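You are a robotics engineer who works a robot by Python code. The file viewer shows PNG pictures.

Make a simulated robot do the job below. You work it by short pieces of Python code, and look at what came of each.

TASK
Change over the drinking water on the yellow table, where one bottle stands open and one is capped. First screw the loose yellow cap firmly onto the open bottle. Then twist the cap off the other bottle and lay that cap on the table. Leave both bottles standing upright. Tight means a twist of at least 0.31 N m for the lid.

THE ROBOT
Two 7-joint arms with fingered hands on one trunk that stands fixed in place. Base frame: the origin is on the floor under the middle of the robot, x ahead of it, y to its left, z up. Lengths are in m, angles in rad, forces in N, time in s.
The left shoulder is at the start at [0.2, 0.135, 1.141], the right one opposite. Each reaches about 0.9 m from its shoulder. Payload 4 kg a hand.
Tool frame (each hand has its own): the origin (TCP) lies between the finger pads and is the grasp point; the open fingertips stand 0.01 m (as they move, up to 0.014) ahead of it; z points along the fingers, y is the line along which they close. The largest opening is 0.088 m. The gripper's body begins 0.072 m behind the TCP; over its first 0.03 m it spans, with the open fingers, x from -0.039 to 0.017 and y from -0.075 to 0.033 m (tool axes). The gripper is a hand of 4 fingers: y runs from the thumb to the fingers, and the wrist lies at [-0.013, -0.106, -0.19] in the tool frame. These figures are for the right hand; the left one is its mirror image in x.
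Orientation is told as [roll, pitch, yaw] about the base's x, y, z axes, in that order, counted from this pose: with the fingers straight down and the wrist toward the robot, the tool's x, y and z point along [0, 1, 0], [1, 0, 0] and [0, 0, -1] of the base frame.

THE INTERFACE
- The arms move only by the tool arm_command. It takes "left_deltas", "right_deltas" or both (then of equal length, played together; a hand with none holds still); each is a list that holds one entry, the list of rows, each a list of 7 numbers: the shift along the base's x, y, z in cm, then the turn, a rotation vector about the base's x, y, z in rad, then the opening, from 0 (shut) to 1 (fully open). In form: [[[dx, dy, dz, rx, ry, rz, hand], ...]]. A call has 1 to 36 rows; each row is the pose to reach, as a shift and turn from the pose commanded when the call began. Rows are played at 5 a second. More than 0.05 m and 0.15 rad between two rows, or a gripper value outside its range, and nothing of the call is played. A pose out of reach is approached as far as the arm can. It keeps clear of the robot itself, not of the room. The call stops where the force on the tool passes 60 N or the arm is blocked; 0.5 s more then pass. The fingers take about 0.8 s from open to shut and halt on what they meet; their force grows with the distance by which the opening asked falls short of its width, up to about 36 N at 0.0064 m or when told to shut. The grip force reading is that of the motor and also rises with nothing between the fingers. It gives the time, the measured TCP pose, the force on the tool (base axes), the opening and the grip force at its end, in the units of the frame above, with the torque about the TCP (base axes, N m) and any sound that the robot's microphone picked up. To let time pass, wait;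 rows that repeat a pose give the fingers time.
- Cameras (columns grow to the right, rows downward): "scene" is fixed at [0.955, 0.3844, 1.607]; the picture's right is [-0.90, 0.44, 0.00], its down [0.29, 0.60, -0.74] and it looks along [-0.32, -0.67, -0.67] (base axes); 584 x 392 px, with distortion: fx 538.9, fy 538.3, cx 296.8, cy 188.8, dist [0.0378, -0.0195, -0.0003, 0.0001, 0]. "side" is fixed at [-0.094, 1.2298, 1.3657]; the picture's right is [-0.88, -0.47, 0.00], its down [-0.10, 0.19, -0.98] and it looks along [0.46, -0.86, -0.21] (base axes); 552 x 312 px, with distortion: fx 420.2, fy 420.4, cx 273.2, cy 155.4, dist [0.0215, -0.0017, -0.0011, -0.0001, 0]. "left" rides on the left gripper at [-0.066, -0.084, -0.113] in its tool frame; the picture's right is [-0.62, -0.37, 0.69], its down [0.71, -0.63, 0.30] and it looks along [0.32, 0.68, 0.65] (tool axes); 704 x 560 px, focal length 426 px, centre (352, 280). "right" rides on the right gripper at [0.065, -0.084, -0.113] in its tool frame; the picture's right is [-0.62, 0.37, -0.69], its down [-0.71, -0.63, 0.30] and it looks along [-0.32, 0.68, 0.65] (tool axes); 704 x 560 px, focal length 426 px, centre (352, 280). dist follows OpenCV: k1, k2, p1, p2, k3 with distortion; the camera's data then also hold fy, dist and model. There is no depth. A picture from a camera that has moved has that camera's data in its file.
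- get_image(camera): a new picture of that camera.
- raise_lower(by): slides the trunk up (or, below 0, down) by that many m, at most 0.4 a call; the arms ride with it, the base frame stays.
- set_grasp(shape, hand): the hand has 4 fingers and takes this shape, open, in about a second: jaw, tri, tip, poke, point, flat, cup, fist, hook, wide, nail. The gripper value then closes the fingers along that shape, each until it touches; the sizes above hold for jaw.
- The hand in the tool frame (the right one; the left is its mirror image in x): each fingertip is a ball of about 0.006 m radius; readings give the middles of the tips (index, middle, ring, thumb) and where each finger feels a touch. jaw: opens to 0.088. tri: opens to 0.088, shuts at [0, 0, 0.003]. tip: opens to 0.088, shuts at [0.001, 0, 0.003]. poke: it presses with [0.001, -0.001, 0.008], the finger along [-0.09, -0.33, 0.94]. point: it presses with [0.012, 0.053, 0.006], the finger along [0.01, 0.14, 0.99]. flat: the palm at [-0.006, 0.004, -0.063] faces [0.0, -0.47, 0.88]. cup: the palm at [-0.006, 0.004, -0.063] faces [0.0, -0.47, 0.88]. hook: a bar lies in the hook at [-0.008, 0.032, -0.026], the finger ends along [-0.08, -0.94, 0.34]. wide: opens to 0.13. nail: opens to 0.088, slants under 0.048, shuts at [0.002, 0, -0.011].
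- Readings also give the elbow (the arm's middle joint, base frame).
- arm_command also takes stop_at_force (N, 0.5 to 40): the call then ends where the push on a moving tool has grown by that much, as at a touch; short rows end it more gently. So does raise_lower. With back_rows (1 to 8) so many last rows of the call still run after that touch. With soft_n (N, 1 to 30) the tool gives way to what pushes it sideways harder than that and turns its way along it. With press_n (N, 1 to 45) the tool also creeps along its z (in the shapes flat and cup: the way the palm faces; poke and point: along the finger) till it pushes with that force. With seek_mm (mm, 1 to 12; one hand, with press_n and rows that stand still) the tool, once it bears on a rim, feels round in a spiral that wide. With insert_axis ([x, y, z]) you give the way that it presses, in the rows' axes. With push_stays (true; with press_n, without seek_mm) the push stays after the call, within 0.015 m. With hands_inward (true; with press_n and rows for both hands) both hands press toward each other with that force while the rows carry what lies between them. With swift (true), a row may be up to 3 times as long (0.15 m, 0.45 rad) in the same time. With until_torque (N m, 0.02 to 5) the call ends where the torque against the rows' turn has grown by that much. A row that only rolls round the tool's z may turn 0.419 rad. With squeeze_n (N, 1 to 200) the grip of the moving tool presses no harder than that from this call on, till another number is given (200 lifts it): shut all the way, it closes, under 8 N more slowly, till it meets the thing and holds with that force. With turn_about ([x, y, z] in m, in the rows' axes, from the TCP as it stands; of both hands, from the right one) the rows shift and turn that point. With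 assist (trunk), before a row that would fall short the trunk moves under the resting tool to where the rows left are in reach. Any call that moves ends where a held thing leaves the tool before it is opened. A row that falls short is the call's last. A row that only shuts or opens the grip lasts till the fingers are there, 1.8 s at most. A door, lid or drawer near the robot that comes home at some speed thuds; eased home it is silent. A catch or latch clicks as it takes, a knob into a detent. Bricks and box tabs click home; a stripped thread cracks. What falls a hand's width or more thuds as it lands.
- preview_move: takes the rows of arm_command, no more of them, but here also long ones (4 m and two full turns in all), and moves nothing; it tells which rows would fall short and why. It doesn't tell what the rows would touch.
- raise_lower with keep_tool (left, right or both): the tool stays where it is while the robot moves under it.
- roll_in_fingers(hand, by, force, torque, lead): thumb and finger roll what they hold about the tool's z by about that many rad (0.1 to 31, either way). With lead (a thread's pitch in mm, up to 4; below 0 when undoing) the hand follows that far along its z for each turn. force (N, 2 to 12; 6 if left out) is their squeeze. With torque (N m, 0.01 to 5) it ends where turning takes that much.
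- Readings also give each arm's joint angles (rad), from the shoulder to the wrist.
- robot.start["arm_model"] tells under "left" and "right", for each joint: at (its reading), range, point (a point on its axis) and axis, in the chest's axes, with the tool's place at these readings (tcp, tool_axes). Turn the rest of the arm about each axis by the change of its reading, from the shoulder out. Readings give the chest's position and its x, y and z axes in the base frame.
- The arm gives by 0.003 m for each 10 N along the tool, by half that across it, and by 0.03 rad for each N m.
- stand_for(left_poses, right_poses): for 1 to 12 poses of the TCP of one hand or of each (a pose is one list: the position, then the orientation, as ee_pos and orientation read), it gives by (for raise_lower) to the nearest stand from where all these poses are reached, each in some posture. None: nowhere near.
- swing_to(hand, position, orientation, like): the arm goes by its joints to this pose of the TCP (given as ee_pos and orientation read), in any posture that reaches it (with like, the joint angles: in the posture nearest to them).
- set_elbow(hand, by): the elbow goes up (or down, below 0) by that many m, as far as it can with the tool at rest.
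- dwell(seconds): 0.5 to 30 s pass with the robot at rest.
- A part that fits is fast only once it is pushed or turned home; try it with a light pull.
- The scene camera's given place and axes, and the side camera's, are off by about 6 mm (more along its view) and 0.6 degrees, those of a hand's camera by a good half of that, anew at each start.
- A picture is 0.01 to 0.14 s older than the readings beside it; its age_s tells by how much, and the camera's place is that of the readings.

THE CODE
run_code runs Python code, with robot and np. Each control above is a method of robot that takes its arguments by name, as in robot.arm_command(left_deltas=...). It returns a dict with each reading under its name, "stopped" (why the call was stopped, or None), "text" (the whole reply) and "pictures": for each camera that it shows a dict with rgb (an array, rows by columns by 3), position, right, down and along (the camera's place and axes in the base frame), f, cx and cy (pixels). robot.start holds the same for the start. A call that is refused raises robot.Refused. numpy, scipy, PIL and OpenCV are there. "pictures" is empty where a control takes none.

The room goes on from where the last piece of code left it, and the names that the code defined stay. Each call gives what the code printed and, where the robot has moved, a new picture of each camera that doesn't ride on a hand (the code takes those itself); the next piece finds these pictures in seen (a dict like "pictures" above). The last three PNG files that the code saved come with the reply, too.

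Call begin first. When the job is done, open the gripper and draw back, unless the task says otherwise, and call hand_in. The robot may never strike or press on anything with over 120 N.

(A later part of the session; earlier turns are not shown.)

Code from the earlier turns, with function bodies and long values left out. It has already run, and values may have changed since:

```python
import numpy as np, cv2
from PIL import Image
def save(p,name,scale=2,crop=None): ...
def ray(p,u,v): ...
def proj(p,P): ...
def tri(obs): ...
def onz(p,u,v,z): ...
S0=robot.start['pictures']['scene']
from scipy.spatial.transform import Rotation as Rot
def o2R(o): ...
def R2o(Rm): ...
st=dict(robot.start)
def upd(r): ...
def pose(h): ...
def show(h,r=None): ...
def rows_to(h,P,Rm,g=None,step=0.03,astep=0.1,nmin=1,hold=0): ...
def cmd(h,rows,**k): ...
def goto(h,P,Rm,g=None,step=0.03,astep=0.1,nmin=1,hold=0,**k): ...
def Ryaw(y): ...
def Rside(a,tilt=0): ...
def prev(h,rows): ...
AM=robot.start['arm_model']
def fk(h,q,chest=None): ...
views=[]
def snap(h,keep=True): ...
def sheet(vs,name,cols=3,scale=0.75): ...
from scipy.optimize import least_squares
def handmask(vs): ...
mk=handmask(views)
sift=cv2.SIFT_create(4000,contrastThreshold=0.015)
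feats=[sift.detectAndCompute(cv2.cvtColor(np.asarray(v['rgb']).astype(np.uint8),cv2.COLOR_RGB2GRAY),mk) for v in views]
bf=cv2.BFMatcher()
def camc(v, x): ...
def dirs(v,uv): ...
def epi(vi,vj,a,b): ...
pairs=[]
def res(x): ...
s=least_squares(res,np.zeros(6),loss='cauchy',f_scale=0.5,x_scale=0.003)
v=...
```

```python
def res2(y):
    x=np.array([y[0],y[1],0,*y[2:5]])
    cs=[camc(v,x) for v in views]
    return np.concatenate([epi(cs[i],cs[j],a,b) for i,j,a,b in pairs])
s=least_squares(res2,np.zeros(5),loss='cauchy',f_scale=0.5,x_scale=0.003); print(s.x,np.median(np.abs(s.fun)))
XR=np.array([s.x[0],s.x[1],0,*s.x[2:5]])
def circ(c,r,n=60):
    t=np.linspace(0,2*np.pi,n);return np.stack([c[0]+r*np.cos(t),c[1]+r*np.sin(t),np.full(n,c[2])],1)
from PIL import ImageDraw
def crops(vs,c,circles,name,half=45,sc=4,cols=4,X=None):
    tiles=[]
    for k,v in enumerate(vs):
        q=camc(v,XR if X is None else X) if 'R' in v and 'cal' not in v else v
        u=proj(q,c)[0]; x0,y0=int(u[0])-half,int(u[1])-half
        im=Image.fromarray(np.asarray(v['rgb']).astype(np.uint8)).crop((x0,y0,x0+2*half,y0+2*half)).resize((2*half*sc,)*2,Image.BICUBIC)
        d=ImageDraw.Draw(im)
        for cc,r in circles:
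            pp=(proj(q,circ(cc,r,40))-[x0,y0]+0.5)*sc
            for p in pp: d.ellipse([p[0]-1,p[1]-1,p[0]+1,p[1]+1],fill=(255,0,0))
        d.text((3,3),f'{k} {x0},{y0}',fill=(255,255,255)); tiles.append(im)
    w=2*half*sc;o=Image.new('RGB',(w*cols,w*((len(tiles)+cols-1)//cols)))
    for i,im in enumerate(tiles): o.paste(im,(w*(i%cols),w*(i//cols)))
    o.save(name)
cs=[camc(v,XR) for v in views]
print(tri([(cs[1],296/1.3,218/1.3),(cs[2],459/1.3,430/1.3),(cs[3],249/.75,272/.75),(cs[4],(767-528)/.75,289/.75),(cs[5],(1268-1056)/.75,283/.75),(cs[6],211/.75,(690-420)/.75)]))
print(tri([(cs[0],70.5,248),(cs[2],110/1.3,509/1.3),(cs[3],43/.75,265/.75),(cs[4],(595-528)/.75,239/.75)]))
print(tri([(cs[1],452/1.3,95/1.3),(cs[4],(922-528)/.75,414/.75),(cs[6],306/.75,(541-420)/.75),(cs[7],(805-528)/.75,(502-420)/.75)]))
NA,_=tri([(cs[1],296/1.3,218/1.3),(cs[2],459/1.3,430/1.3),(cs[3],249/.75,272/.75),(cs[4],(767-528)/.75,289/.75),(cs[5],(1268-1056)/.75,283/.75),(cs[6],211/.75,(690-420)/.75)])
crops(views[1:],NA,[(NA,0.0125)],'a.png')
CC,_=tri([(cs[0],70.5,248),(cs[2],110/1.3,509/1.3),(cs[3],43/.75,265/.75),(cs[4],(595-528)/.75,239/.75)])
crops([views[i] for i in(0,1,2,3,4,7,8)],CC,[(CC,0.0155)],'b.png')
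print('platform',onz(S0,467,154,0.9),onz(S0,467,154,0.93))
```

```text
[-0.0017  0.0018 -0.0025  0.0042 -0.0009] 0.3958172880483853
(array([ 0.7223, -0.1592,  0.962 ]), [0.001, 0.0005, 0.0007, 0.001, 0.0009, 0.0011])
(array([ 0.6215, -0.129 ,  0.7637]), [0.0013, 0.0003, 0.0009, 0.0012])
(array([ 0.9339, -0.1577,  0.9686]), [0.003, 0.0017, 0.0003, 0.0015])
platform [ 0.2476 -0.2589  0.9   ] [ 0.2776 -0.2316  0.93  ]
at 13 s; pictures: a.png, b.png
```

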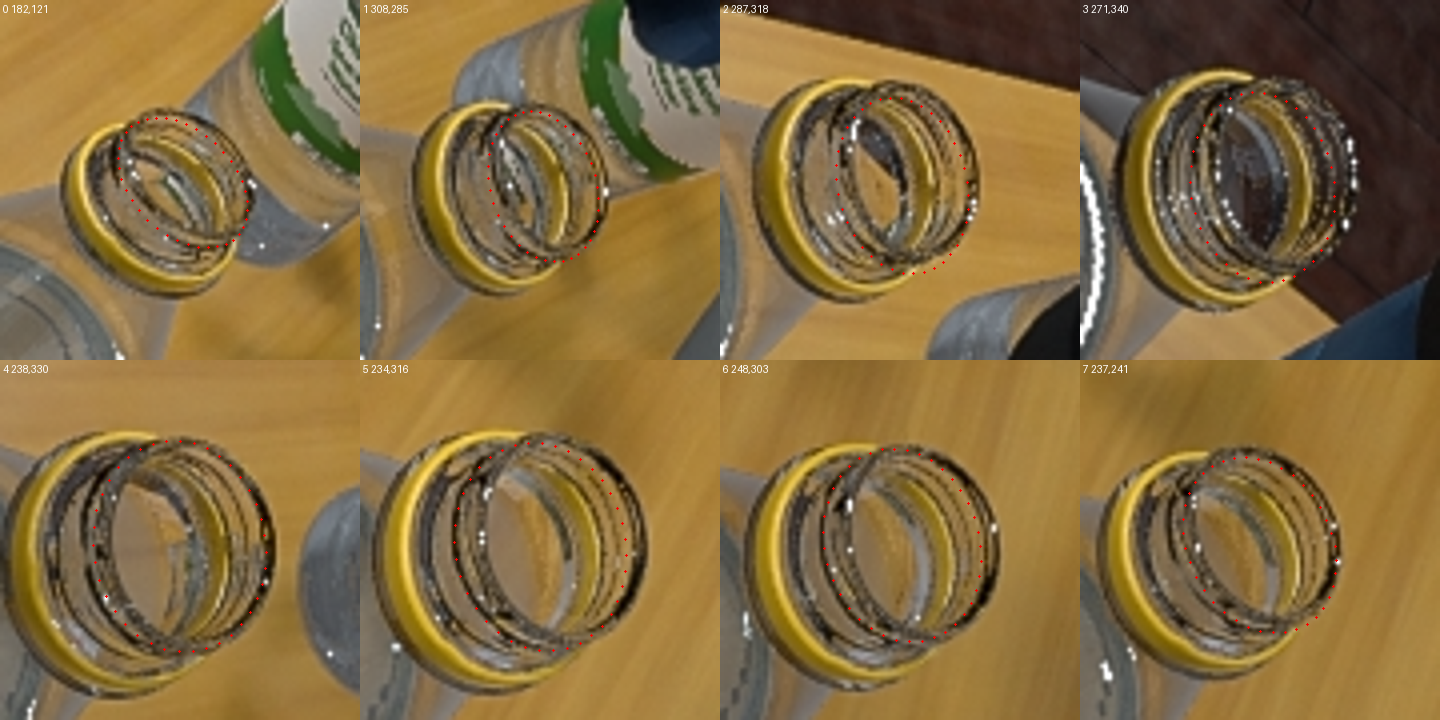

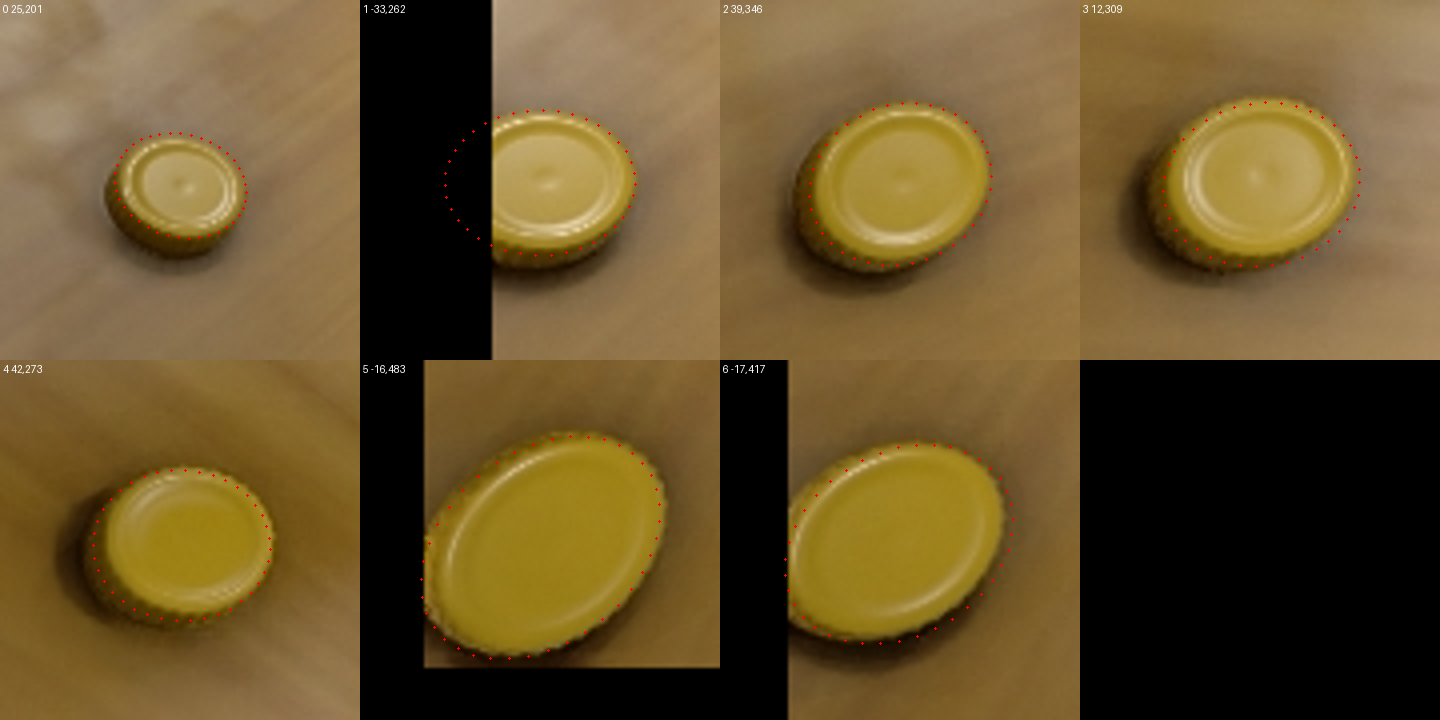

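```python
def ik(h,P,Rm,q0,cz=None,wq=0.003,qref=None):
    ch=np.array([0.2003,0,st['chest position'][2] if cz is None else cz])
    rg=np.array(AM[h]['range']); qref=np.array(q0 if qref is None else qref,float)
    def f(q):
        p,R_,_,_=fk(h,q,ch)
        return np.concatenate([(p-P)*3,Rot.from_matrix(R_@Rm.T).as_rotvec(),wq*(q-qref)*np.array([1,.3,3,.3,1,.3,1])])
    s=least_squares(f,np.clip(q0,rg[:,0]+.06,rg[:,1]-.06),bounds=(rg[:,0]+.05,rg[:,1]-.05))
    p,R_,pts,_=fk(h,s.x,ch)
    return s.x,np.linalg.norm(p-P),pts
np.set_printoptions(precision=3,suppress=True,linewidth=160)
A=np.array([0.7223,-0.159]);B=np.array([0.934,-0.158]);C=np.array([0.6215,-0.129])
for cz in (1.14,1.0,0.9):
    print('cz',cz)
    q=np.array([0,0.5,0,1.9,0,0.3,0])
    for y in (1.5,1.0,0.5,0,-0.5,-1.0,-1.5):
        qq,e,pts=ik('right',np.array([*A,0.965]),Ryaw(y),q,cz); print(y,qq,round(e,4),pts[3],pts[5])
    for y in (0.8,1.3):
        qq,e,pts=ik('right',np.array([*C,0.765]),Ryaw(y),q,cz); print('cap',y,qq,round(e,4),pts[3],pts[5])
    for T in (A,B):
      for a in (-1.1,-1.4):
        best=[ik('left',np.array([*T,0.85]),Rside(a),np.array([0,0.8,0,1.9,s5,s6,s7]),cz,qref=[0,.8,0,1.9,0,0,0]) for s5,s6,s7 in [(0,-1,-1.5),(0,-1,1.5),(0,1,1.5),(0,1,-1.5)]]
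        best.sort(key=lambda b:b[1]*100+np.abs(b[0]).sum()); qq,e,pts=best[0]
        print('L',T,a,qq,round(e,4),pts[3],pts[5])
for u,v in [(82,340),(80,300),(70,265),(45,240),(78,390)]: print('bag',onz(S0,u,v,0.76),onz(S0,u,v,0.82))
for u,v in [(335,196),(276,122),(194,145),(240,232)]: print('box',onz(S0,u,v,0.86))
```

```text
cz 1.14
1.5 [ 0.345  0.843  0.157  1.521  0.629  1.002 -2.138] 0.0 [ 0.477 -0.229  1.353] [ 0.727 -0.266  1.155]
1.0 [ 0.379  0.736  0.182  1.759  0.898  0.642 -1.989] 0.0 [ 0.451 -0.228  1.384] [ 0.676 -0.255  1.155]
0.5 [ 0.707  0.761  0.677  1.947 -0.061  0.07  -0.732] 0.0 [ 0.419 -0.292  1.382] [ 0.635 -0.221  1.155]
0 [ 0.141  0.599  0.066  2.045 -0.155 -0.146  0.062] 0.0 [ 0.431 -0.165  1.417] [ 0.616 -0.172  1.155]
-0.5 [-0.471  0.683 -0.552  2.024  0.514 -0.04   0.101] 0.0 [ 0.432 -0.038  1.4  ] [ 0.623 -0.119  1.155]
-1.0 [-0.271  0.676 -0.188  1.891 -1.05   0.539  2.052] 0.0 [ 0.445 -0.074  1.399] [ 0.654 -0.077  1.155]
-1.5 [-0.278  0.77  -0.17   1.681 -0.7    0.891  2.155] 0.0 [ 0.467 -0.065  1.374] [ 0.702 -0.054  1.155]
cap 0.8 [ 0.222  1.089  0.005  2.077 -0.991 -0.654 -0.035] 0.0 [ 0.527 -0.209  1.275] [ 0.557 -0.214  0.955]
cap 1.3 [ 0.808  1.311  0.694  1.898 -0.226  0.206 -1.605] 0.0 [ 0.462 -0.376  1.206] [ 0.605 -0.234  0.955]
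L [ 0.722 -0.159] -1.1 [-0.3    1.435  0.18   1.77  -0.127 -1.607  1.386] 0.0 [0.543 0.022 1.154] [ 0.542 -0.038  0.838]
L [ 0.722 -0.159] -1.4 [-0.204  1.433  0.124  1.694 -0.53  -1.494  1.473] 0.0 [0.553 0.057 1.154] [0.586 0.01  0.838]
L [ 0.934 -0.158] -1.1 [-0.261  1.676  0.097  0.806 -0.258 -0.908  1.633] 0.0 [0.541 0.04  1.066] [ 0.753 -0.037  0.838]
L [ 0.934 -0.158] -1.4 [-0.209  1.855 -0.022  0.378 -0.764 -0.835  2.167] 0.0001 [0.528 0.066 1.004] [0.797 0.011 0.838]
cz 1.0
1.5 [ 0.305  0.637  0.098  1.414  0.61   1.266 -1.963] 0.0 [ 0.433 -0.205  1.269] [ 0.727 -0.266  1.155]
1.0 [ 0.312  0.499  0.09   1.657  0.746  0.904 -1.688] 0.0 [ 0.395 -0.195  1.3  ] [ 0.676 -0.255  1.155]
0.5 [ 0.274  0.386  0.1    1.845  0.773  0.523 -1.297] 0.0 [ 0.363 -0.177  1.321] [ 0.635 -0.221  1.155]
0 [ 0.126  0.324  0.045  1.942  0.163  0.237 -0.233] 0.0 [ 0.348 -0.152  1.331] [ 0.616 -0.172  1.155]
-0.5 [-0.133  0.339 -0.117  1.921 -0.737  0.412  1.147] 0.0 [ 0.352 -0.119  1.328] [ 0.623 -0.119  1.155]
-1.0 [-0.198  0.42  -0.091  1.79  -0.795  0.796  1.653] 0.0 [ 0.377 -0.103  1.315] [ 0.654 -0.077  1.155]
-1.5 [-0.226  0.545 -0.097  1.579 -0.655  1.165  1.953] 0.0 [ 0.412 -0.089  1.29 ] [ 0.702 -0.054  1.155]
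cap 0.8 [ 0.214  0.683 -0.004  2.225 -1.336 -0.556  0.386] 0.0 [ 0.449 -0.189  1.257] [ 0.557 -0.214  0.955]
cap 1.3 [ 0.416  0.757  0.217  2.039  1.008  0.599 -2.474] 0.0 [ 0.453 -0.238  1.238] [ 0.605 -0.234  0.955]
L [ 0.722 -0.159] -1.1 [-0.323  1.041  0.165  2.053 -0.047 -1.509  1.431] 0.0 [0.509 0.025 1.151] [ 0.542 -0.038  0.838]
L [ 0.722 -0.159] -1.4 [-0.202  1.05   0.131  1.975 -0.49  -1.411  1.528] 0.0 [0.522 0.064 1.148] [0.586 0.01  0.838]
L [ 0.934 -0.158] -1.1 [-0.226  1.287  0.136  1.204 -0.24  -0.906  1.588] 0.0 [0.545 0.05  1.067] [ 0.753 -0.037  0.838]
L [ 0.934 -0.158] -1.4 [-0.172  1.364  0.071  1.002 -0.751 -0.905  2.012] 0.0 [0.554 0.071 1.039] [0.797 0.011 0.838]
cz 0.9
1.5 [ 0.288  0.566  0.076  1.217  0.599  1.489 -1.811] 0.0 [ 0.415 -0.196  1.185] [ 0.727 -0.266  1.155]
1.0 [ 0.287  0.406  0.057  1.477  0.658  1.119 -1.491] 0.0 [ 0.368 -0.183  1.217] [ 0.676 -0.255  1.155]
0.5 [ 0.228  0.277  0.041  1.67   0.574  0.758 -1.026] 0.0 [ 0.33  -0.164  1.237] [ 0.635 -0.221  1.155]
0 [ 0.091  0.208  0.004  1.766  0.103  0.528 -0.16 ] 0.0 [ 0.309 -0.145  1.246] [ 0.616 -0.172  1.155]
-0.5 [-0.073  0.223 -0.043  1.745 -0.504  0.663  0.853] 0.0 [ 0.314 -0.128  1.244] [ 0.623 -0.119  1.155]
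-1.0 [-0.168  0.316 -0.053  1.614 -0.671  1.013  1.427] 0.0 [ 0.344 -0.112  1.232] [ 0.654 -0.077  1.155]
-1.5 [-0.206  0.458 -0.07   1.395 -0.625  1.386  1.791] 0.0 [ 0.388 -0.098  1.208] [ 0.702 -0.054  1.155]
cap 0.8 [ 0.271  0.414  0.062  2.221  1.336  0.529 -2.22 ] 0.0 [ 0.372 -0.18   1.216] [ 0.557 -0.214  0.955]
cap 1.3 [ 0.335  0.51   0.117  2.035  0.888  0.796 -2.236] 0.0 [ 0.397 -0.199  1.197] [ 0.605 -0.234  0.955]
L [ 0.722 -0.159] -1.1 [-0.349  0.755  0.141  2.155 -0.002 -1.333  1.475] 0.0 [0.454 0.037 1.138] [ 0.542 -0.038  0.838]
L [ 0.722 -0.159] -1.4 [-0.211  0.778  0.124  2.075 -0.475 -1.27   1.625] 0.0 [0.471 0.072 1.132] [0.586 0.01  0.838]
L [ 0.934 -0.158] -1.1 [-0.215  1.07   0.149  1.316 -0.232 -0.801  1.601] 0.0 [0.524 0.059 1.042] [ 0.753 -0.037  0.838]
L [ 0.934 -0.158] -1.4 [-0.16   1.146  0.088  1.132 -0.795 -0.831  2.078] 0.0 [0.538 0.077 1.016] [0.797 0.011 0.838]
bag [ 1.066 -0.262  0.76 ] [ 1.058 -0.216  0.82 ]
bag [ 1.055 -0.352  0.76 ] [ 1.048 -0.3    0.82 ]
bag [ 1.058 -0.449  0.76 ] [ 1.051 -0.39   0.82 ]
bag [ 1.095 -0.542  0.76 ] [ 1.085 -0.476  0.82 ]
bag [ 1.087 -0.168  0.76 ] [ 1.078 -0.129  0.82 ]
box [ 0.536 -0.303  0.86 ]
box [ 0.537 -0.592  0.86 ]
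box [ 0.741 -0.59   0.86 ]
box [ 0.746 -0.293  0.86 ]
at 13 s; pictures: none, as the robot has not moved
```

```python
goto('right',[0.62,-0.22,1.2],Ryaw(0.3))
P=np.array([0.62,-0.22,1.22])
q,e,pts=ik('right',P,Ryaw(0.6),np.array([0.27,0.39,0.1,1.85,0.77,0.52,-1.3]));print(q,e)
try:
    r=upd(robot.swing_to(hand='right',position=list(P),orientation=[0,0,0.6],like=list(map(float,q)))); print(r['text'])
except robot.Refused as ex: print('refused',ex)
```

```text
right t 15.4 pos [0.6201, -0.2212, 1.2] ori [0.0, -0.002, 0.301] F [0.7, -0.5, 0.1] T [0.02, -0.01, -0.02] open 0.0876 gf 0.2 stop None
[ 0.499  0.078  0.076  1.884  0.685  0.934 -1.374] 8.223023956660332e-07
clock: 20.2
left_ee_pos: [0.5908, 0.1416, 1.0913]
left_orientation: [0.0, 0.001, 0.0]
left_contact_force: [-0.2, 0.3, 0.4]
left_torque: [0.01, -0.03, 0.01]
left_opening: 0.0874
left_grasp_force: 0.0
left_shape: jaw
left_fingertips: [[-0.0051, 0.0498, 0.0022], [0.0087, 0.0498, 0.0026], [0.0232, 0.0502, 0.0002], [0.0002, -0.0502, 0.0012]]
left_joint angles: [-0.037, 0.028, -0.108, 2.398, 0.565, 0.084, -0.62]
left_elbow: [0.2467, 0.1368, 1.4988]
right_ee_pos: [0.6201, -0.2211, 1.2215]
right_orientation: [-0.002, 0.004, 0.6]
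right_contact_force: [-0.9, -0.2, -0.2]
right_torque: [-0.01, -0.02, 0.0]
right_opening: 0.0876
right_grasp_force: 0.1
right_shape: jaw
right_fingertips: [[0.0041, 0.0487, 0.0015], [-0.0087, 0.0498, 0.0032], [-0.0234, 0.0506, 0.0004], [0.0, -0.0497, 0.0014]]
right_joint angles: [0.48, 0.072, 0.054, 1.887, 0.684, 0.939, -1.374]
right_elbow: [0.2574, -0.1608, 1.4973]
trunk travel left (down, up): [-0.596, 0.174]
chest position: [0.2025, -0.0012, 1.141]
chest axes: [[1.0, 0.0, -0.0012], [0.0, 1.0, 0.0001], [0.0012, -0.0001, 1.0]]
at 20 s; pictures: scene, side
```

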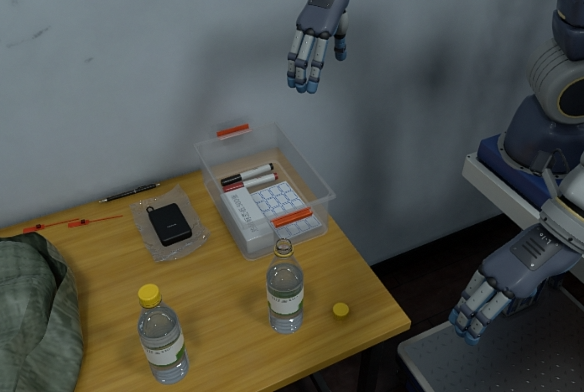

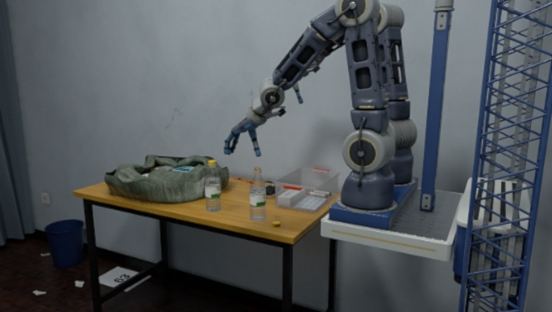

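```python
r=upd(robot.raise_lower(by=-0.2)); show('right'); show('left'); print(st['chest position'])
r=upd(robot.set_grasp(shape='tri',hand='right')); 
tipv=[]
for g in (1.0,0.6,0.45,0.33):
    cmd('right',[[0,0,0,0,0,0,g]]*2); print(g,st['right_opening'],st['right_fingertips']); v=snap('right',False); v['tips']=np.array(st['right_fingertips']); tipv.append(v)
tiles=[]
for v in tipv:
    q=camc(v,XR); im=Image.fromarray(np.asarray(v['rgb']).astype(np.uint8)); d=ImageDraw.Draw(im)
    for t in v['tips']:
        W=v['tcp']+v['R']@t; u=proj(q,W)[0]; rr=426*0.006/((W-q['position'])@q['along'])
        d.ellipse([u[0]-rr,u[1]-rr,u[0]+rr,u[1]+rr],outline=(255,0,0))
    tiles.append({'rgb':np.array(im)})
sheet(tiles,'a.png',2,1.0)
```

```text
right t 23.1 pos [0.6205, -0.2188, 1.0204] ori [-0.002, 0.004, 0.6] F [-0.1, 0.6, 0.3] T [-0.01, -0.04, 0.03] open 0.0876 gf 0.1 stop None
left t 23.1 pos [0.5892, 0.1423, 0.8933] ori [0.0, 0.001, 0.0] F [0.5, 0.0, -0.6] T [0.01, 0.01, 0.0] open 0.0874 gf 0.1 stop None
[0.2019, -0.0003, 0.9399]
1.0 0.0864 [[0.0069, 0.0489, 0.0015], [-0.0072, 0.0502, 0.0027], [-0.0219, -0.0066, -0.0472], [0.0, -0.0497, 0.0014]]
0.6 0.0541 [[0.0068, 0.032, 0.0036], [-0.0073, 0.0317, 0.0029], [-0.021, -0.0057, -0.0457], [0.0, -0.0326, 0.0028]]
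0.45 0.0386 [[0.007, 0.0267, 0.0029], [-0.0074, 0.0262, 0.0026], [-0.021, -0.0057, -0.0457], [0.0006, -0.0263, 0.0023]]
0.33 0.0277 [[0.0071, 0.0198, 0.0031], [-0.0079, 0.0196, 0.0029], [-0.0211, -0.006, -0.0473], [0.0002, -0.0209, 0.0033]]
at 29 s; pictures: scene, side, a.png
```

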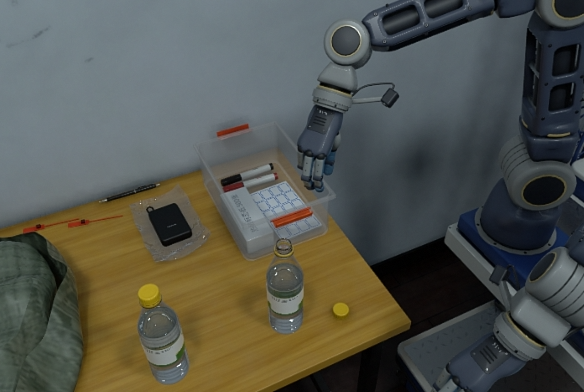

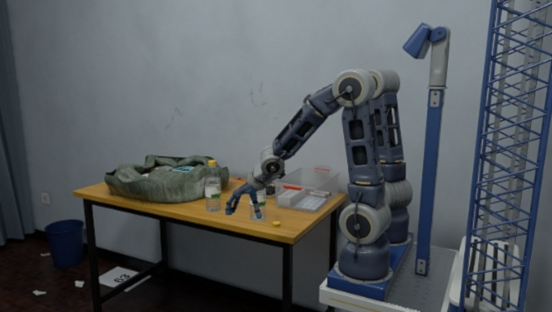

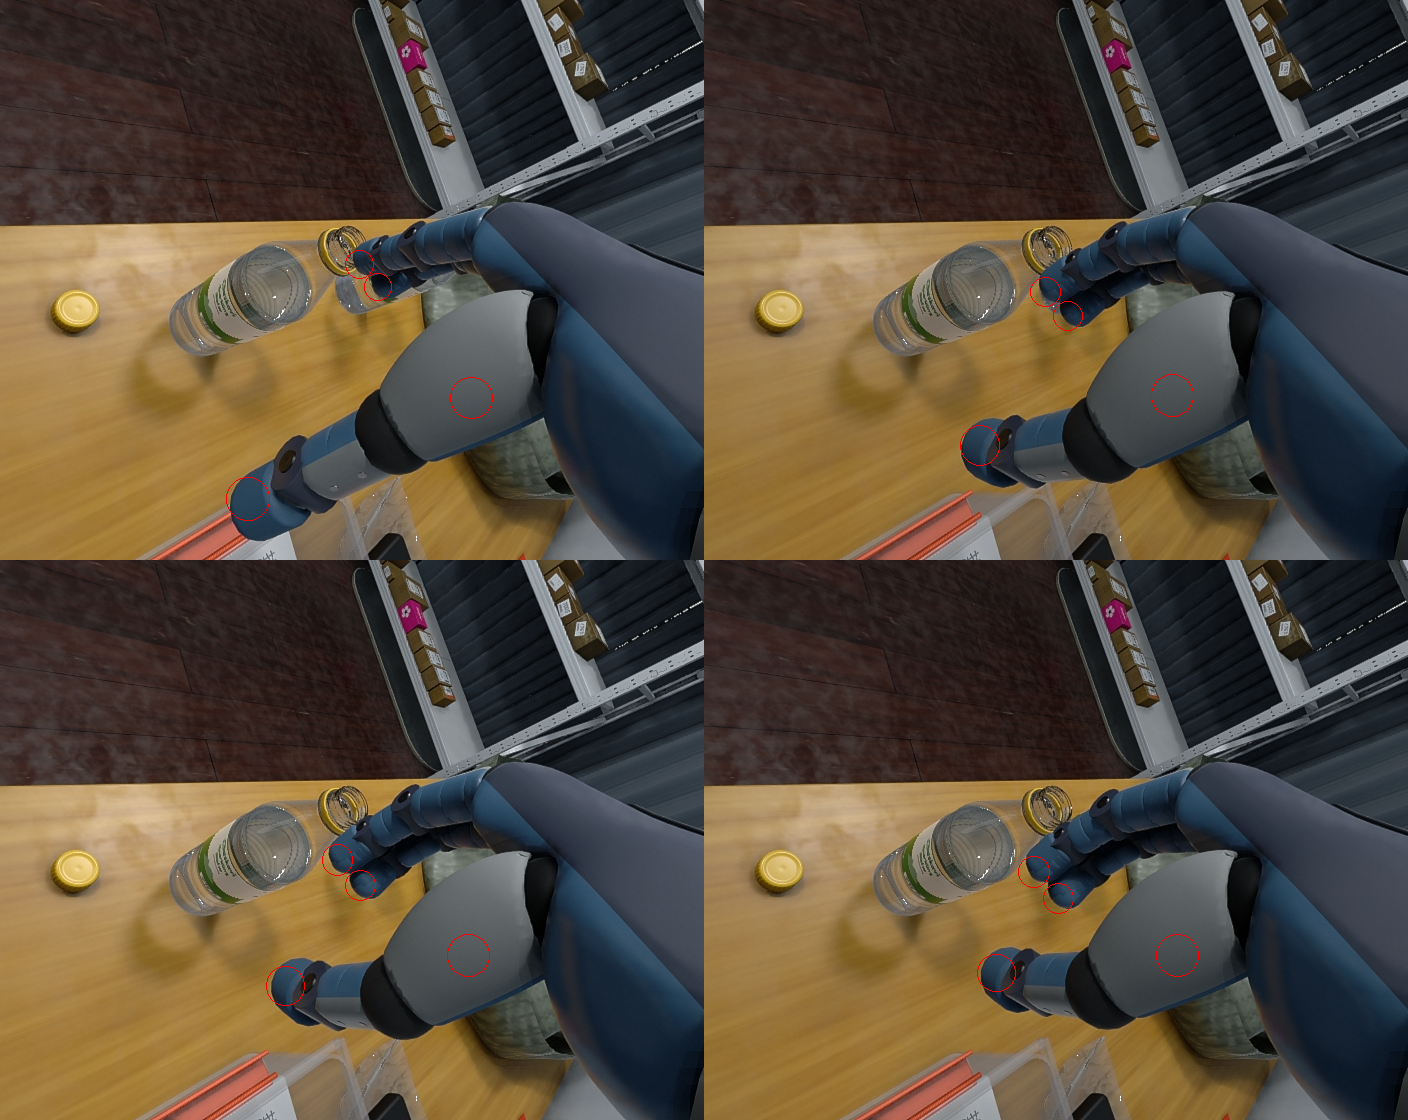

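```python
goto('right',[*C,0.99],Ryaw(1.0),g=0.6)
goto('right',[*C,0.87],Ryaw(1.0),hold=2); v1=snap('right')
goto('right',[*C,0.80],Ryaw(1.0),step=0.02,hold=2); v2=snap('right')
print(st['right_joint angles'],st['right_elbow'])
crops([v1,v2],CC,[(CC,0.0155)],'a.png',half=70,sc=4,cols=2); save(v2,'b.png',1.3)
```

```text
right t 29.9 pos [0.6199, -0.1302, 0.9895] ori [0.003, -0.004, 0.999] F [0.5, 0.1, 0.3] T [0.01, 0.03, -0.01] open 0.0517 gf 0.1 stop None
right t 31.3 pos [0.6235, -0.1284, 0.87] ori [-0.004, 0.003, 0.997] F [0.1, 0.4, 0.7] T [0.0, -0.03, -0.01] open 0.0517 gf 0.0 stop None
right t 32.6 pos [0.6207, -0.1291, 0.7999] ori [0.006, -0.001, 1.005] F [-0.2, 0.0, -0.6] T [0.0, -0.01, -0.01] open 0.0517 gf 0.1 stop None
[0.496, 0.475, 0.307, 2.159, 1.045, 0.553, -2.159] [0.3775, -0.2192, 1.2443]
at 33 s; pictures: scene, side, a.png, b.png
```

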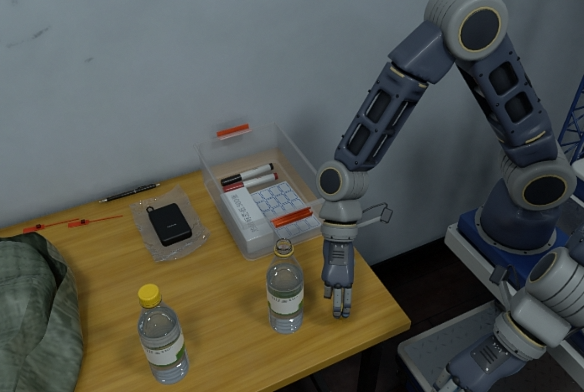

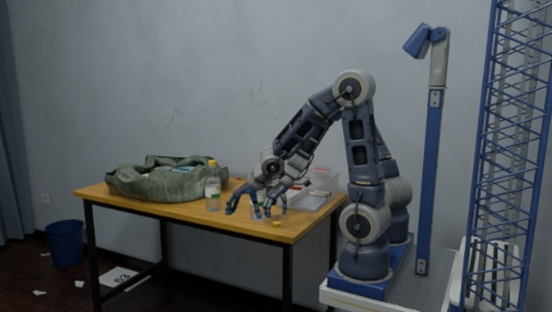

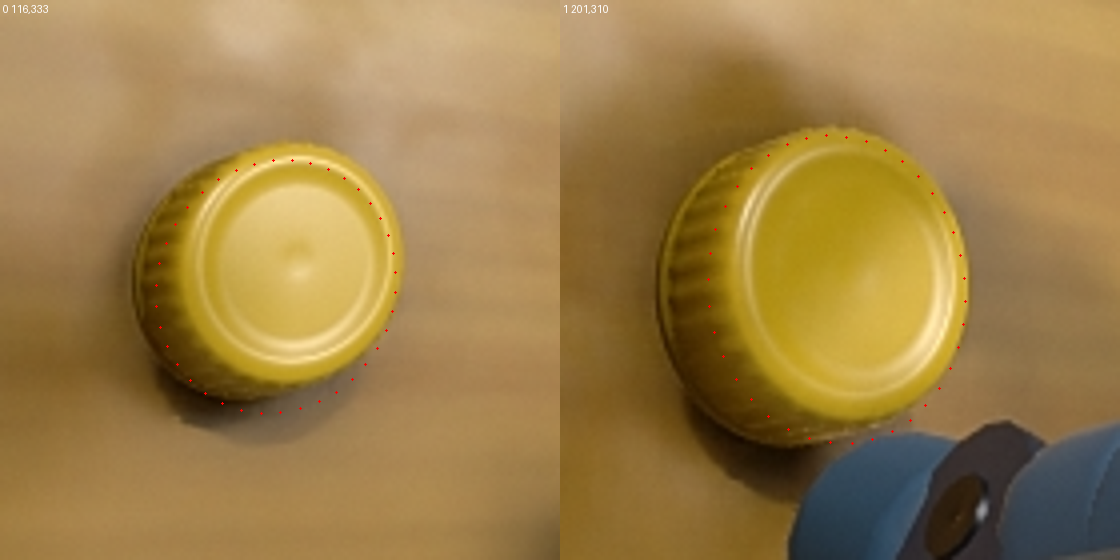

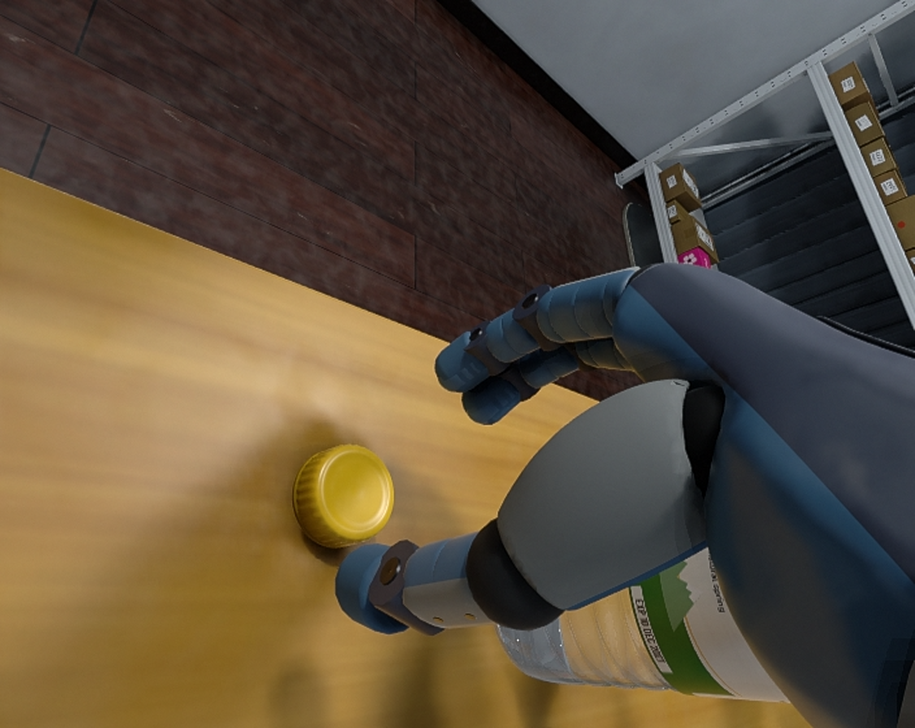

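```python
np.set_printoptions(precision=4,suppress=True,linewidth=160)
obs=[(camc(v1,XR),189.5,398),(camc(v2,XR),272.3,377.5),(cs[0],70,247),(cs[2],39+(900-720)/4-.5,346+178/4-.5),(cs[3],12+(1266-1080)/4-.5,309+176/4-.5),(cs[4],42+190/4-.5,273+(540-360)/4-.5)]
CC,e=tri(obs);print(CC,e)
print(onz(camc(v2,XR),272.3,377.5,CC[2]),onz(camc(v1,XR),189.5,398,CC[2]))
C=CC[:2].copy()
goto('right',[*C,0.775],Ryaw(1.0),step=0.01,hold=2)
r=cmd('right',[[0,0,-0.15*i,0,0,0,0.6] for i in range(1,17)],stop_at_force=3); show('right'); print(r['text'])
v=snap('right',False); save(v,'a.png',3,(180,230,480,500))
```

```text
[ 0.6214 -0.1279  0.7648] [0.0018, 0.0002, 0.0014, 0.0004, 0.0002, 0.0003]
[ 0.6212 -0.1279  0.7648] [ 0.6226 -0.1264  0.7648]
right t 33.7 pos [0.6209, -0.129, 0.7736] ori [-0.001, 0.0, 0.997] F [0.2, 0.3, -0.1] T [0.02, 0.0, 0.03] open 0.0517 gf 0.1 stop None
right t 36.7 pos [0.6213, -0.1284, 0.7589] ori [-0.001, -0.002, 0.997] F [-0.6, 0.3, 1.0] T [0.02, -0.03, 0.0] open 0.052 gf 0.0 stop stopped in row 12 (right hand): the force on the tool changed by as much as was asked; the commanded pose now lies on the row's line, as far along as the tool got
clock: 36.7
left_ee_pos: [0.5892, 0.1422, 0.8928]
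left_orientation: [0.0, 0.001, 0.0]
left_contact_force: [0.3, 1.2, 0.6]
left_torque: [0.0, 0.0, -0.01]
left_opening: 0.0874
left_grasp_force: 0.0
left_shape: jaw
left_fingertips: [[-0.0051, 0.0498, 0.0022], [0.0087, 0.0498, 0.0026], [0.0232, 0.0502, 0.0002], [0.0002, -0.0502, 0.0012]]
left_joint angles: [-0.065, 0.028, -0.136, 2.402, 0.597, 0.08, -0.649]
left_elbow: [0.247, 0.139, 1.3012]
right_ee_pos: [0.6213, -0.1284, 0.7589]
right_orientation: [-0.001, -0.002, 0.997]
right_contact_force: [-0.6, 0.3, 1.0]
right_torque: [0.02, -0.03, 0.0]
right_opening: 0.052
right_grasp_force: 0.0
right_shape: tri
right_fingertips: [[0.0085, 0.0321, 0.0025], [-0.0065, 0.0319, 0.0029], [-0.0211, -0.006, -0.0473], [0.0, -0.0326, 0.0033]]
right_touch: [-, [-0.0103, 0.0319, 0.0097], -, -]
right_joint angles: [0.545, 0.586, 0.372, 2.176, 1.169, 0.447, -2.334]
right_elbow: [0.4013, -0.241, 1.2227]
right joints allow a turn about the tool's z of: [0.175, -3.142]
trunk travel left (down, up): [-0.397, 0.373]
chest position: [0.202, -0.0003, 0.9398]
chest axes: [[1.0, 0.0, -0.0013], [0.0, 1.0, 0.0001], [0.0013, -0.0001, 1.0]]
stopped in row 12 (right hand): the force on the tool changed by as much as was asked; the commanded pose now lies on the row's line, as far along as the tool got
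at 37 s; pictures: scene, side, a.png
```

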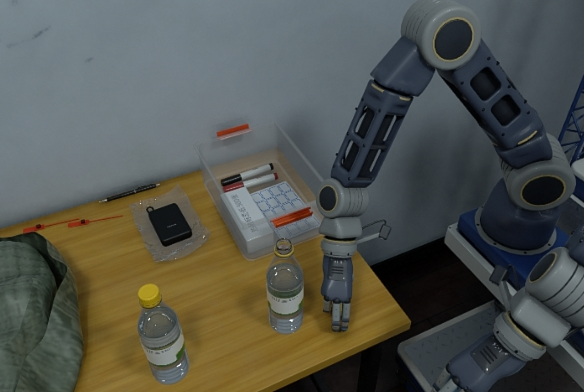

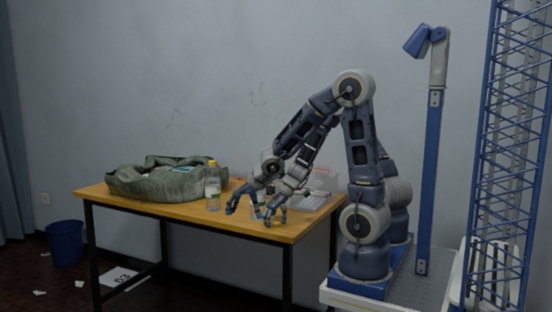

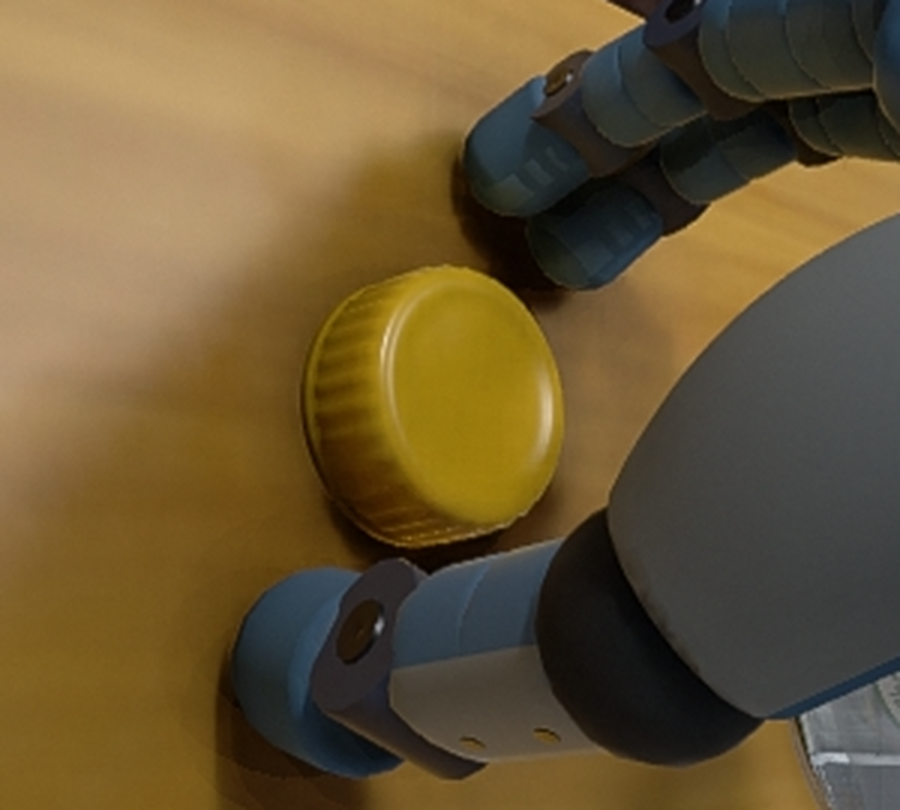

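```python
cmd('right',[[0,0,0.15,0,0,0,0.6]]*2)
r=cmd('right',[[0,0,0,0,0,0,g] for g in (0.5,0.44,0.4,0.36,0.3,0,0,0)],squeeze_n=15); show('right')
print(st['right_fingertips'],st.get('right_touch'))
vg=snap('right',False); save(vg,'a.png',3,(180,230,480,500))
```

```text
right t 39.7 pos [0.6209, -0.1292, 0.7611] ori [-0.002, -0.003, 0.997] F [0.0, -0.3, 0.9] T [0.0, -0.01, 0.01] open 0.0258 gf 14.8 stop None
[[0.0088, 0.0195, 0.0031], [-0.0067, 0.0203, 0.003], [-0.0213, -0.0057, -0.0523], [0.0002, -0.0168, 0.0017]] [[0.0065, 0.0172, 0.0026], [-0.0044, 0.0174, 0.0023], None, [0.0002, -0.013, 0.0022]]
at 40 s; pictures: scene, side, a.png
```

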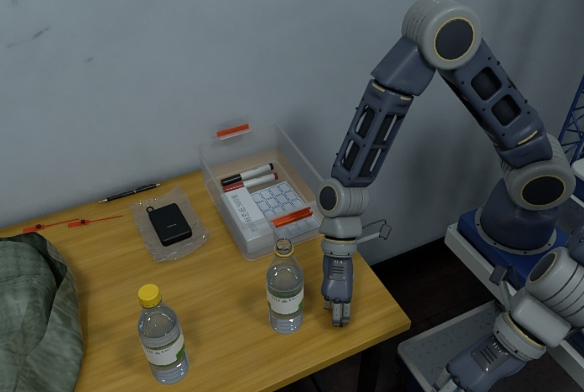

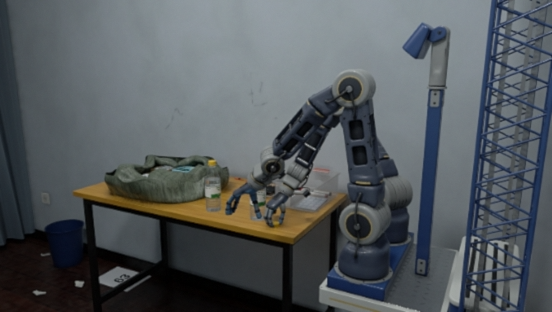

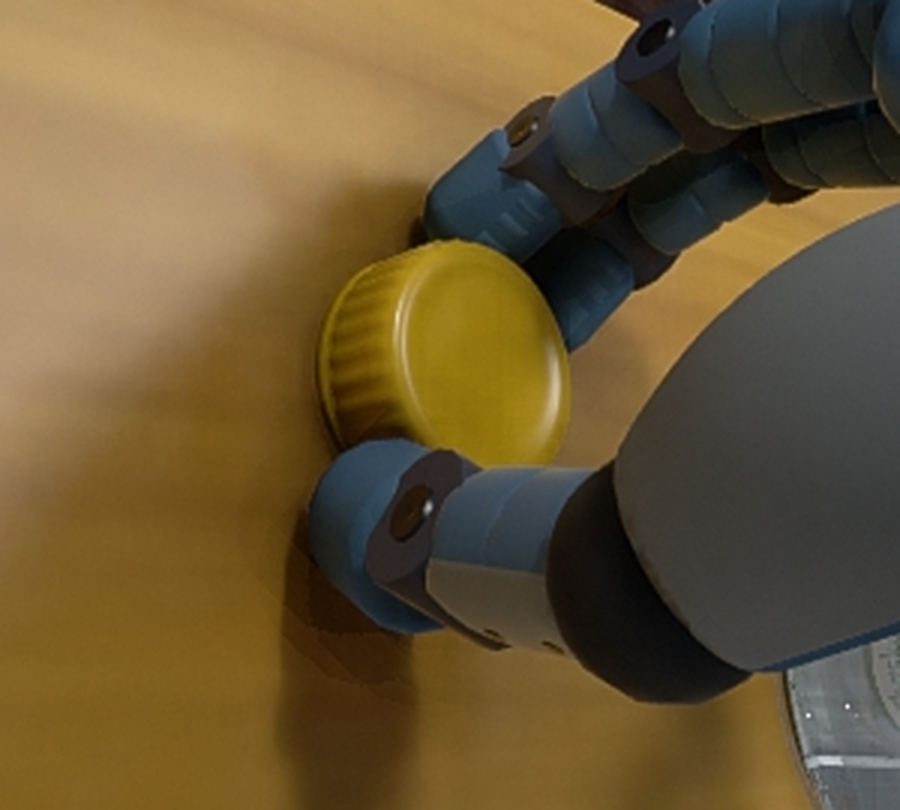

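```python
r=cmd('right',[[0,0,z,0,0,0,0] for z in (0.3,0.8,1.5,2.5,4,6,8,10,12,14,16,18,20,22,24,26,27,27)]); show('right')
print(st['right_fingertips'],st.get('right_touch'))
vh=snap('right',False)
def touchcirc(h='right'):
    T=np.array([t for t in st[h+'_touch'] if t is not None])
    if len(T)<3: return None
    s=np.linalg.lstsq(np.c_[2*T[:,:2],np.ones(len(T))],(T[:,:2]**2).sum(1),rcond=None)[0]
    return s[:2],np.sqrt(s[2]+s[0]**2+s[1]**2),T[:,2]
print(touchcirc())
box=(250,280,400,430)
o=Image.new('RGB',(1500,750))
for i,v in enumerate((vg,vh)): o.paste(Image.fromarray(np.asarray(v['rgb']).astype(np.uint8)).crop(box).resize((750,750),Image.BICUBIC),(750*i,0))
o.save('a.png')
```

```text
right t 43.5 pos [0.6225, -0.1275, 1.0322] ori [-0.002, 0.0, 0.995] F [-0.3, 0.3, -0.1] T [-0.02, 0.03, 0.0] open 0.0258 gf 15.1 stop None
[[0.0088, 0.0195, 0.0031], [-0.0072, 0.0201, 0.0029], [-0.0201, -0.0026, -0.0546], [0.0002, -0.0168, 0.0017]] [[0.0069, 0.0171, 0.0027], [-0.0061, 0.0168, 0.003], None, [-0.0002, -0.0126, 0.0021]]
(array([0.0007, 0.0029]), np.float64(0.015505186598879018), array([0.0027, 0.003 , 0.0021]))
at 44 s; pictures: scene, side, a.png
```

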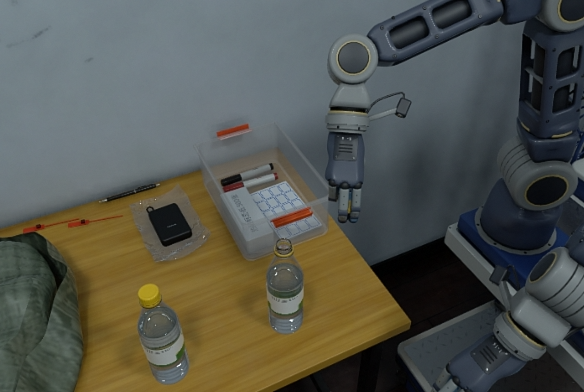

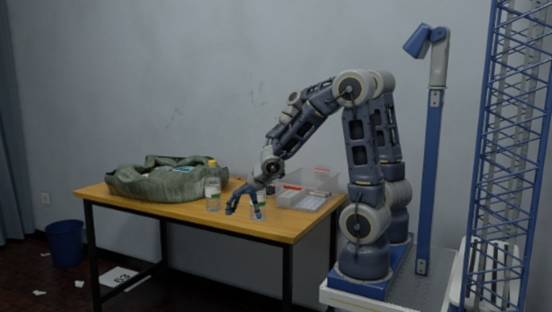

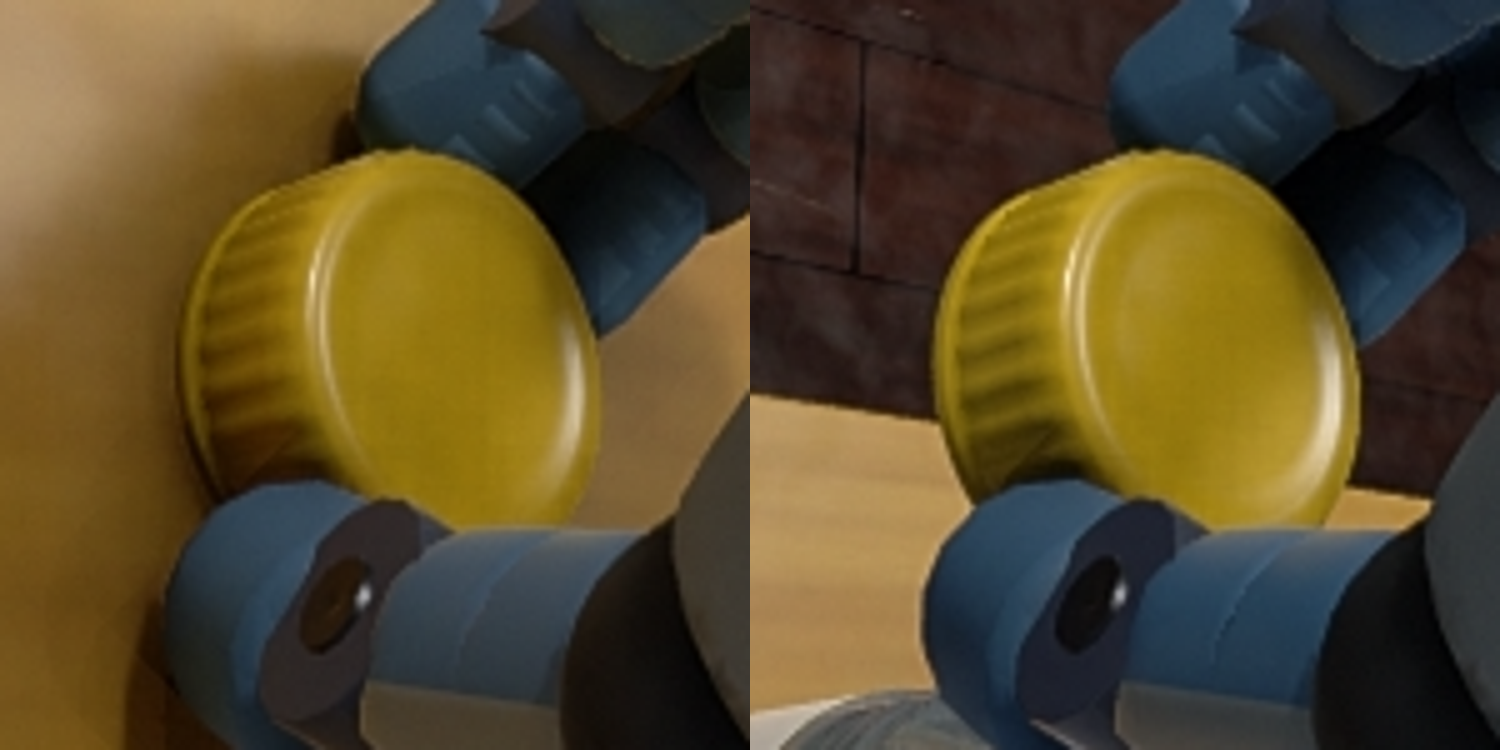

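```python
aA=-1.35; RA=Rside(aA)
P=np.array([0.66,0.11,0.90])
q,e,pts=ik('left',P,RA,np.array([0.3,0.7,0.12,2.05,-0.9,-1.3,1.6]),qref=[0,.8,0,1.9,0,0,0]);print(q,e,pts[3],pts[5])
try:
    r=upd(robot.swing_to(hand='left',position=list(P),orientation=list(map(float,R2o(RA))),like=list(map(float,q)))); show('left'); print(st['left_joint angles'],st['left_elbow'],pose('left')[1])
except robot.Refused as ex: print('refused',ex)
lviews=[]
v=snap('left',False); lviews.append(v); save(v,'a.png',1.3)
```

```text
[ 0.4063  0.6823 -0.0027  2.2971 -1.1175 -1.5     1.7177] 7.303392200443214e-06 [0.434  0.2364 1.1969] [0.515  0.2719 0.8875]
left t 47.5 pos [0.6611, 0.1107, 0.8994] ori [-1.567, 0.001, 0.219] F [0.6, 0.3, 0.7] T [-0.01, 0.02, 0.03] open 0.0876 gf 0.0 stop None
[0.429, 0.682, 0.021, 2.3, -1.126, -1.491, 1.707] [0.43, 0.2423, 1.1967] [[-0.0018  0.9761  0.2172]
 [ 0.0035  0.2173 -0.9761]
 [-1.     -0.001  -0.0038]]
at 48 s; pictures: scene, side, a.png
```

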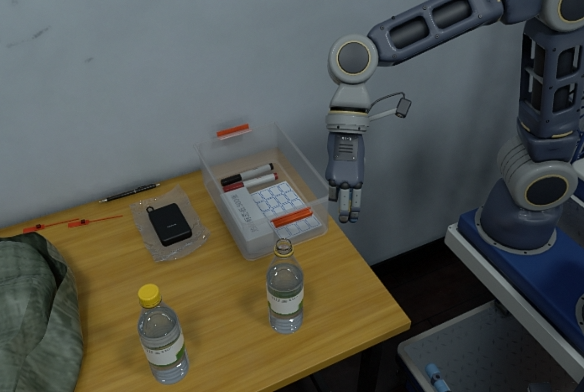

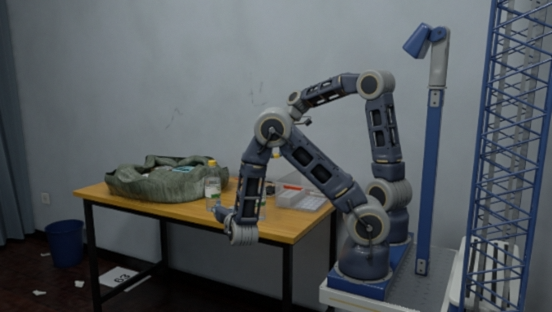

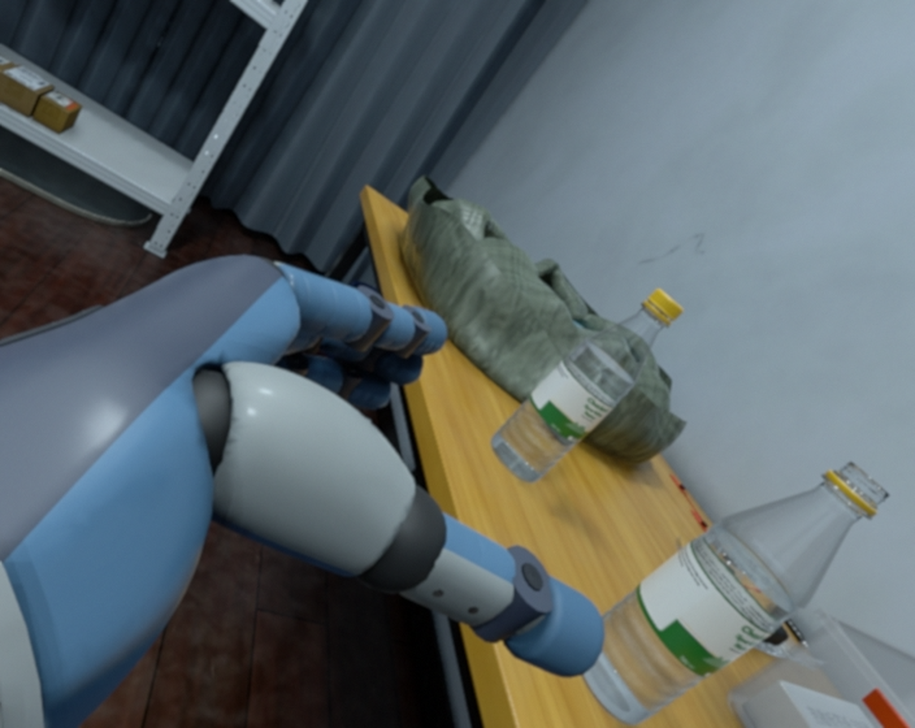

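```python
goto('right',[0.67,-0.22,1.04],Ryaw(1.0))
zA=RA[:,2]
G=np.array([*A,0.858])
goto('left',G-0.11*zA,RA,hold=2); print(st['left_joint angles'],st['left_elbow'])
v=snap('left',False); lviews.append(v)
XL=np.zeros(6)
def overlay(v,circles,name,X,sc=2,crop=None):
    q=camc(v,X) if X is not None else v
    im=Image.fromarray(np.asarray(v['rgb']).astype(np.uint8)); x0,y0=0,0
    if crop: im=im.crop(crop); x0,y0=crop[:2]
    im=im.resize((int(im.width*sc),int(im.height*sc)),Image.BICUBIC); d=ImageDraw.Draw(im)
    for cc,r in circles:
        for p in (proj(q,circ(cc,r,50))-[x0,y0]+0.5)*sc: d.ellipse([p[0]-1,p[1]-1,p[0]+1,p[1]+1],fill=(255,0,0))
    im.save(name)
def bottle(T): return [([*T,z],0.0315) for z in (0.75,0.81,0.858,0.89)]+[([*T,0.964],0.0125),([*T,0.95],0.016)]
overlay(v,bottle(A)+bottle(B),'a.png',XL)
```

```text
right t 48.8 pos [0.6682, -0.2206, 1.0384] ori [-0.001, -0.002, 0.995] F [0.4, 0.4, 0.0] T [-0.02, -0.01, -0.02] open 0.0264 gf 15.3 stop None
left t 50.5 pos [0.6966, -0.0531, 0.8588] ori [-1.567, 0.001, 0.219] F [-1.0, 0.1, 0.7] T [-0.01, 0.01, -0.01] open 0.0876 gf 0.1 stop None
[0.129, 0.829, 0.229, 2.243, -0.677, -1.401, 1.489] [0.4876, 0.1617, 1.1572]
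at 51 s; pictures: scene, side, a.png
```

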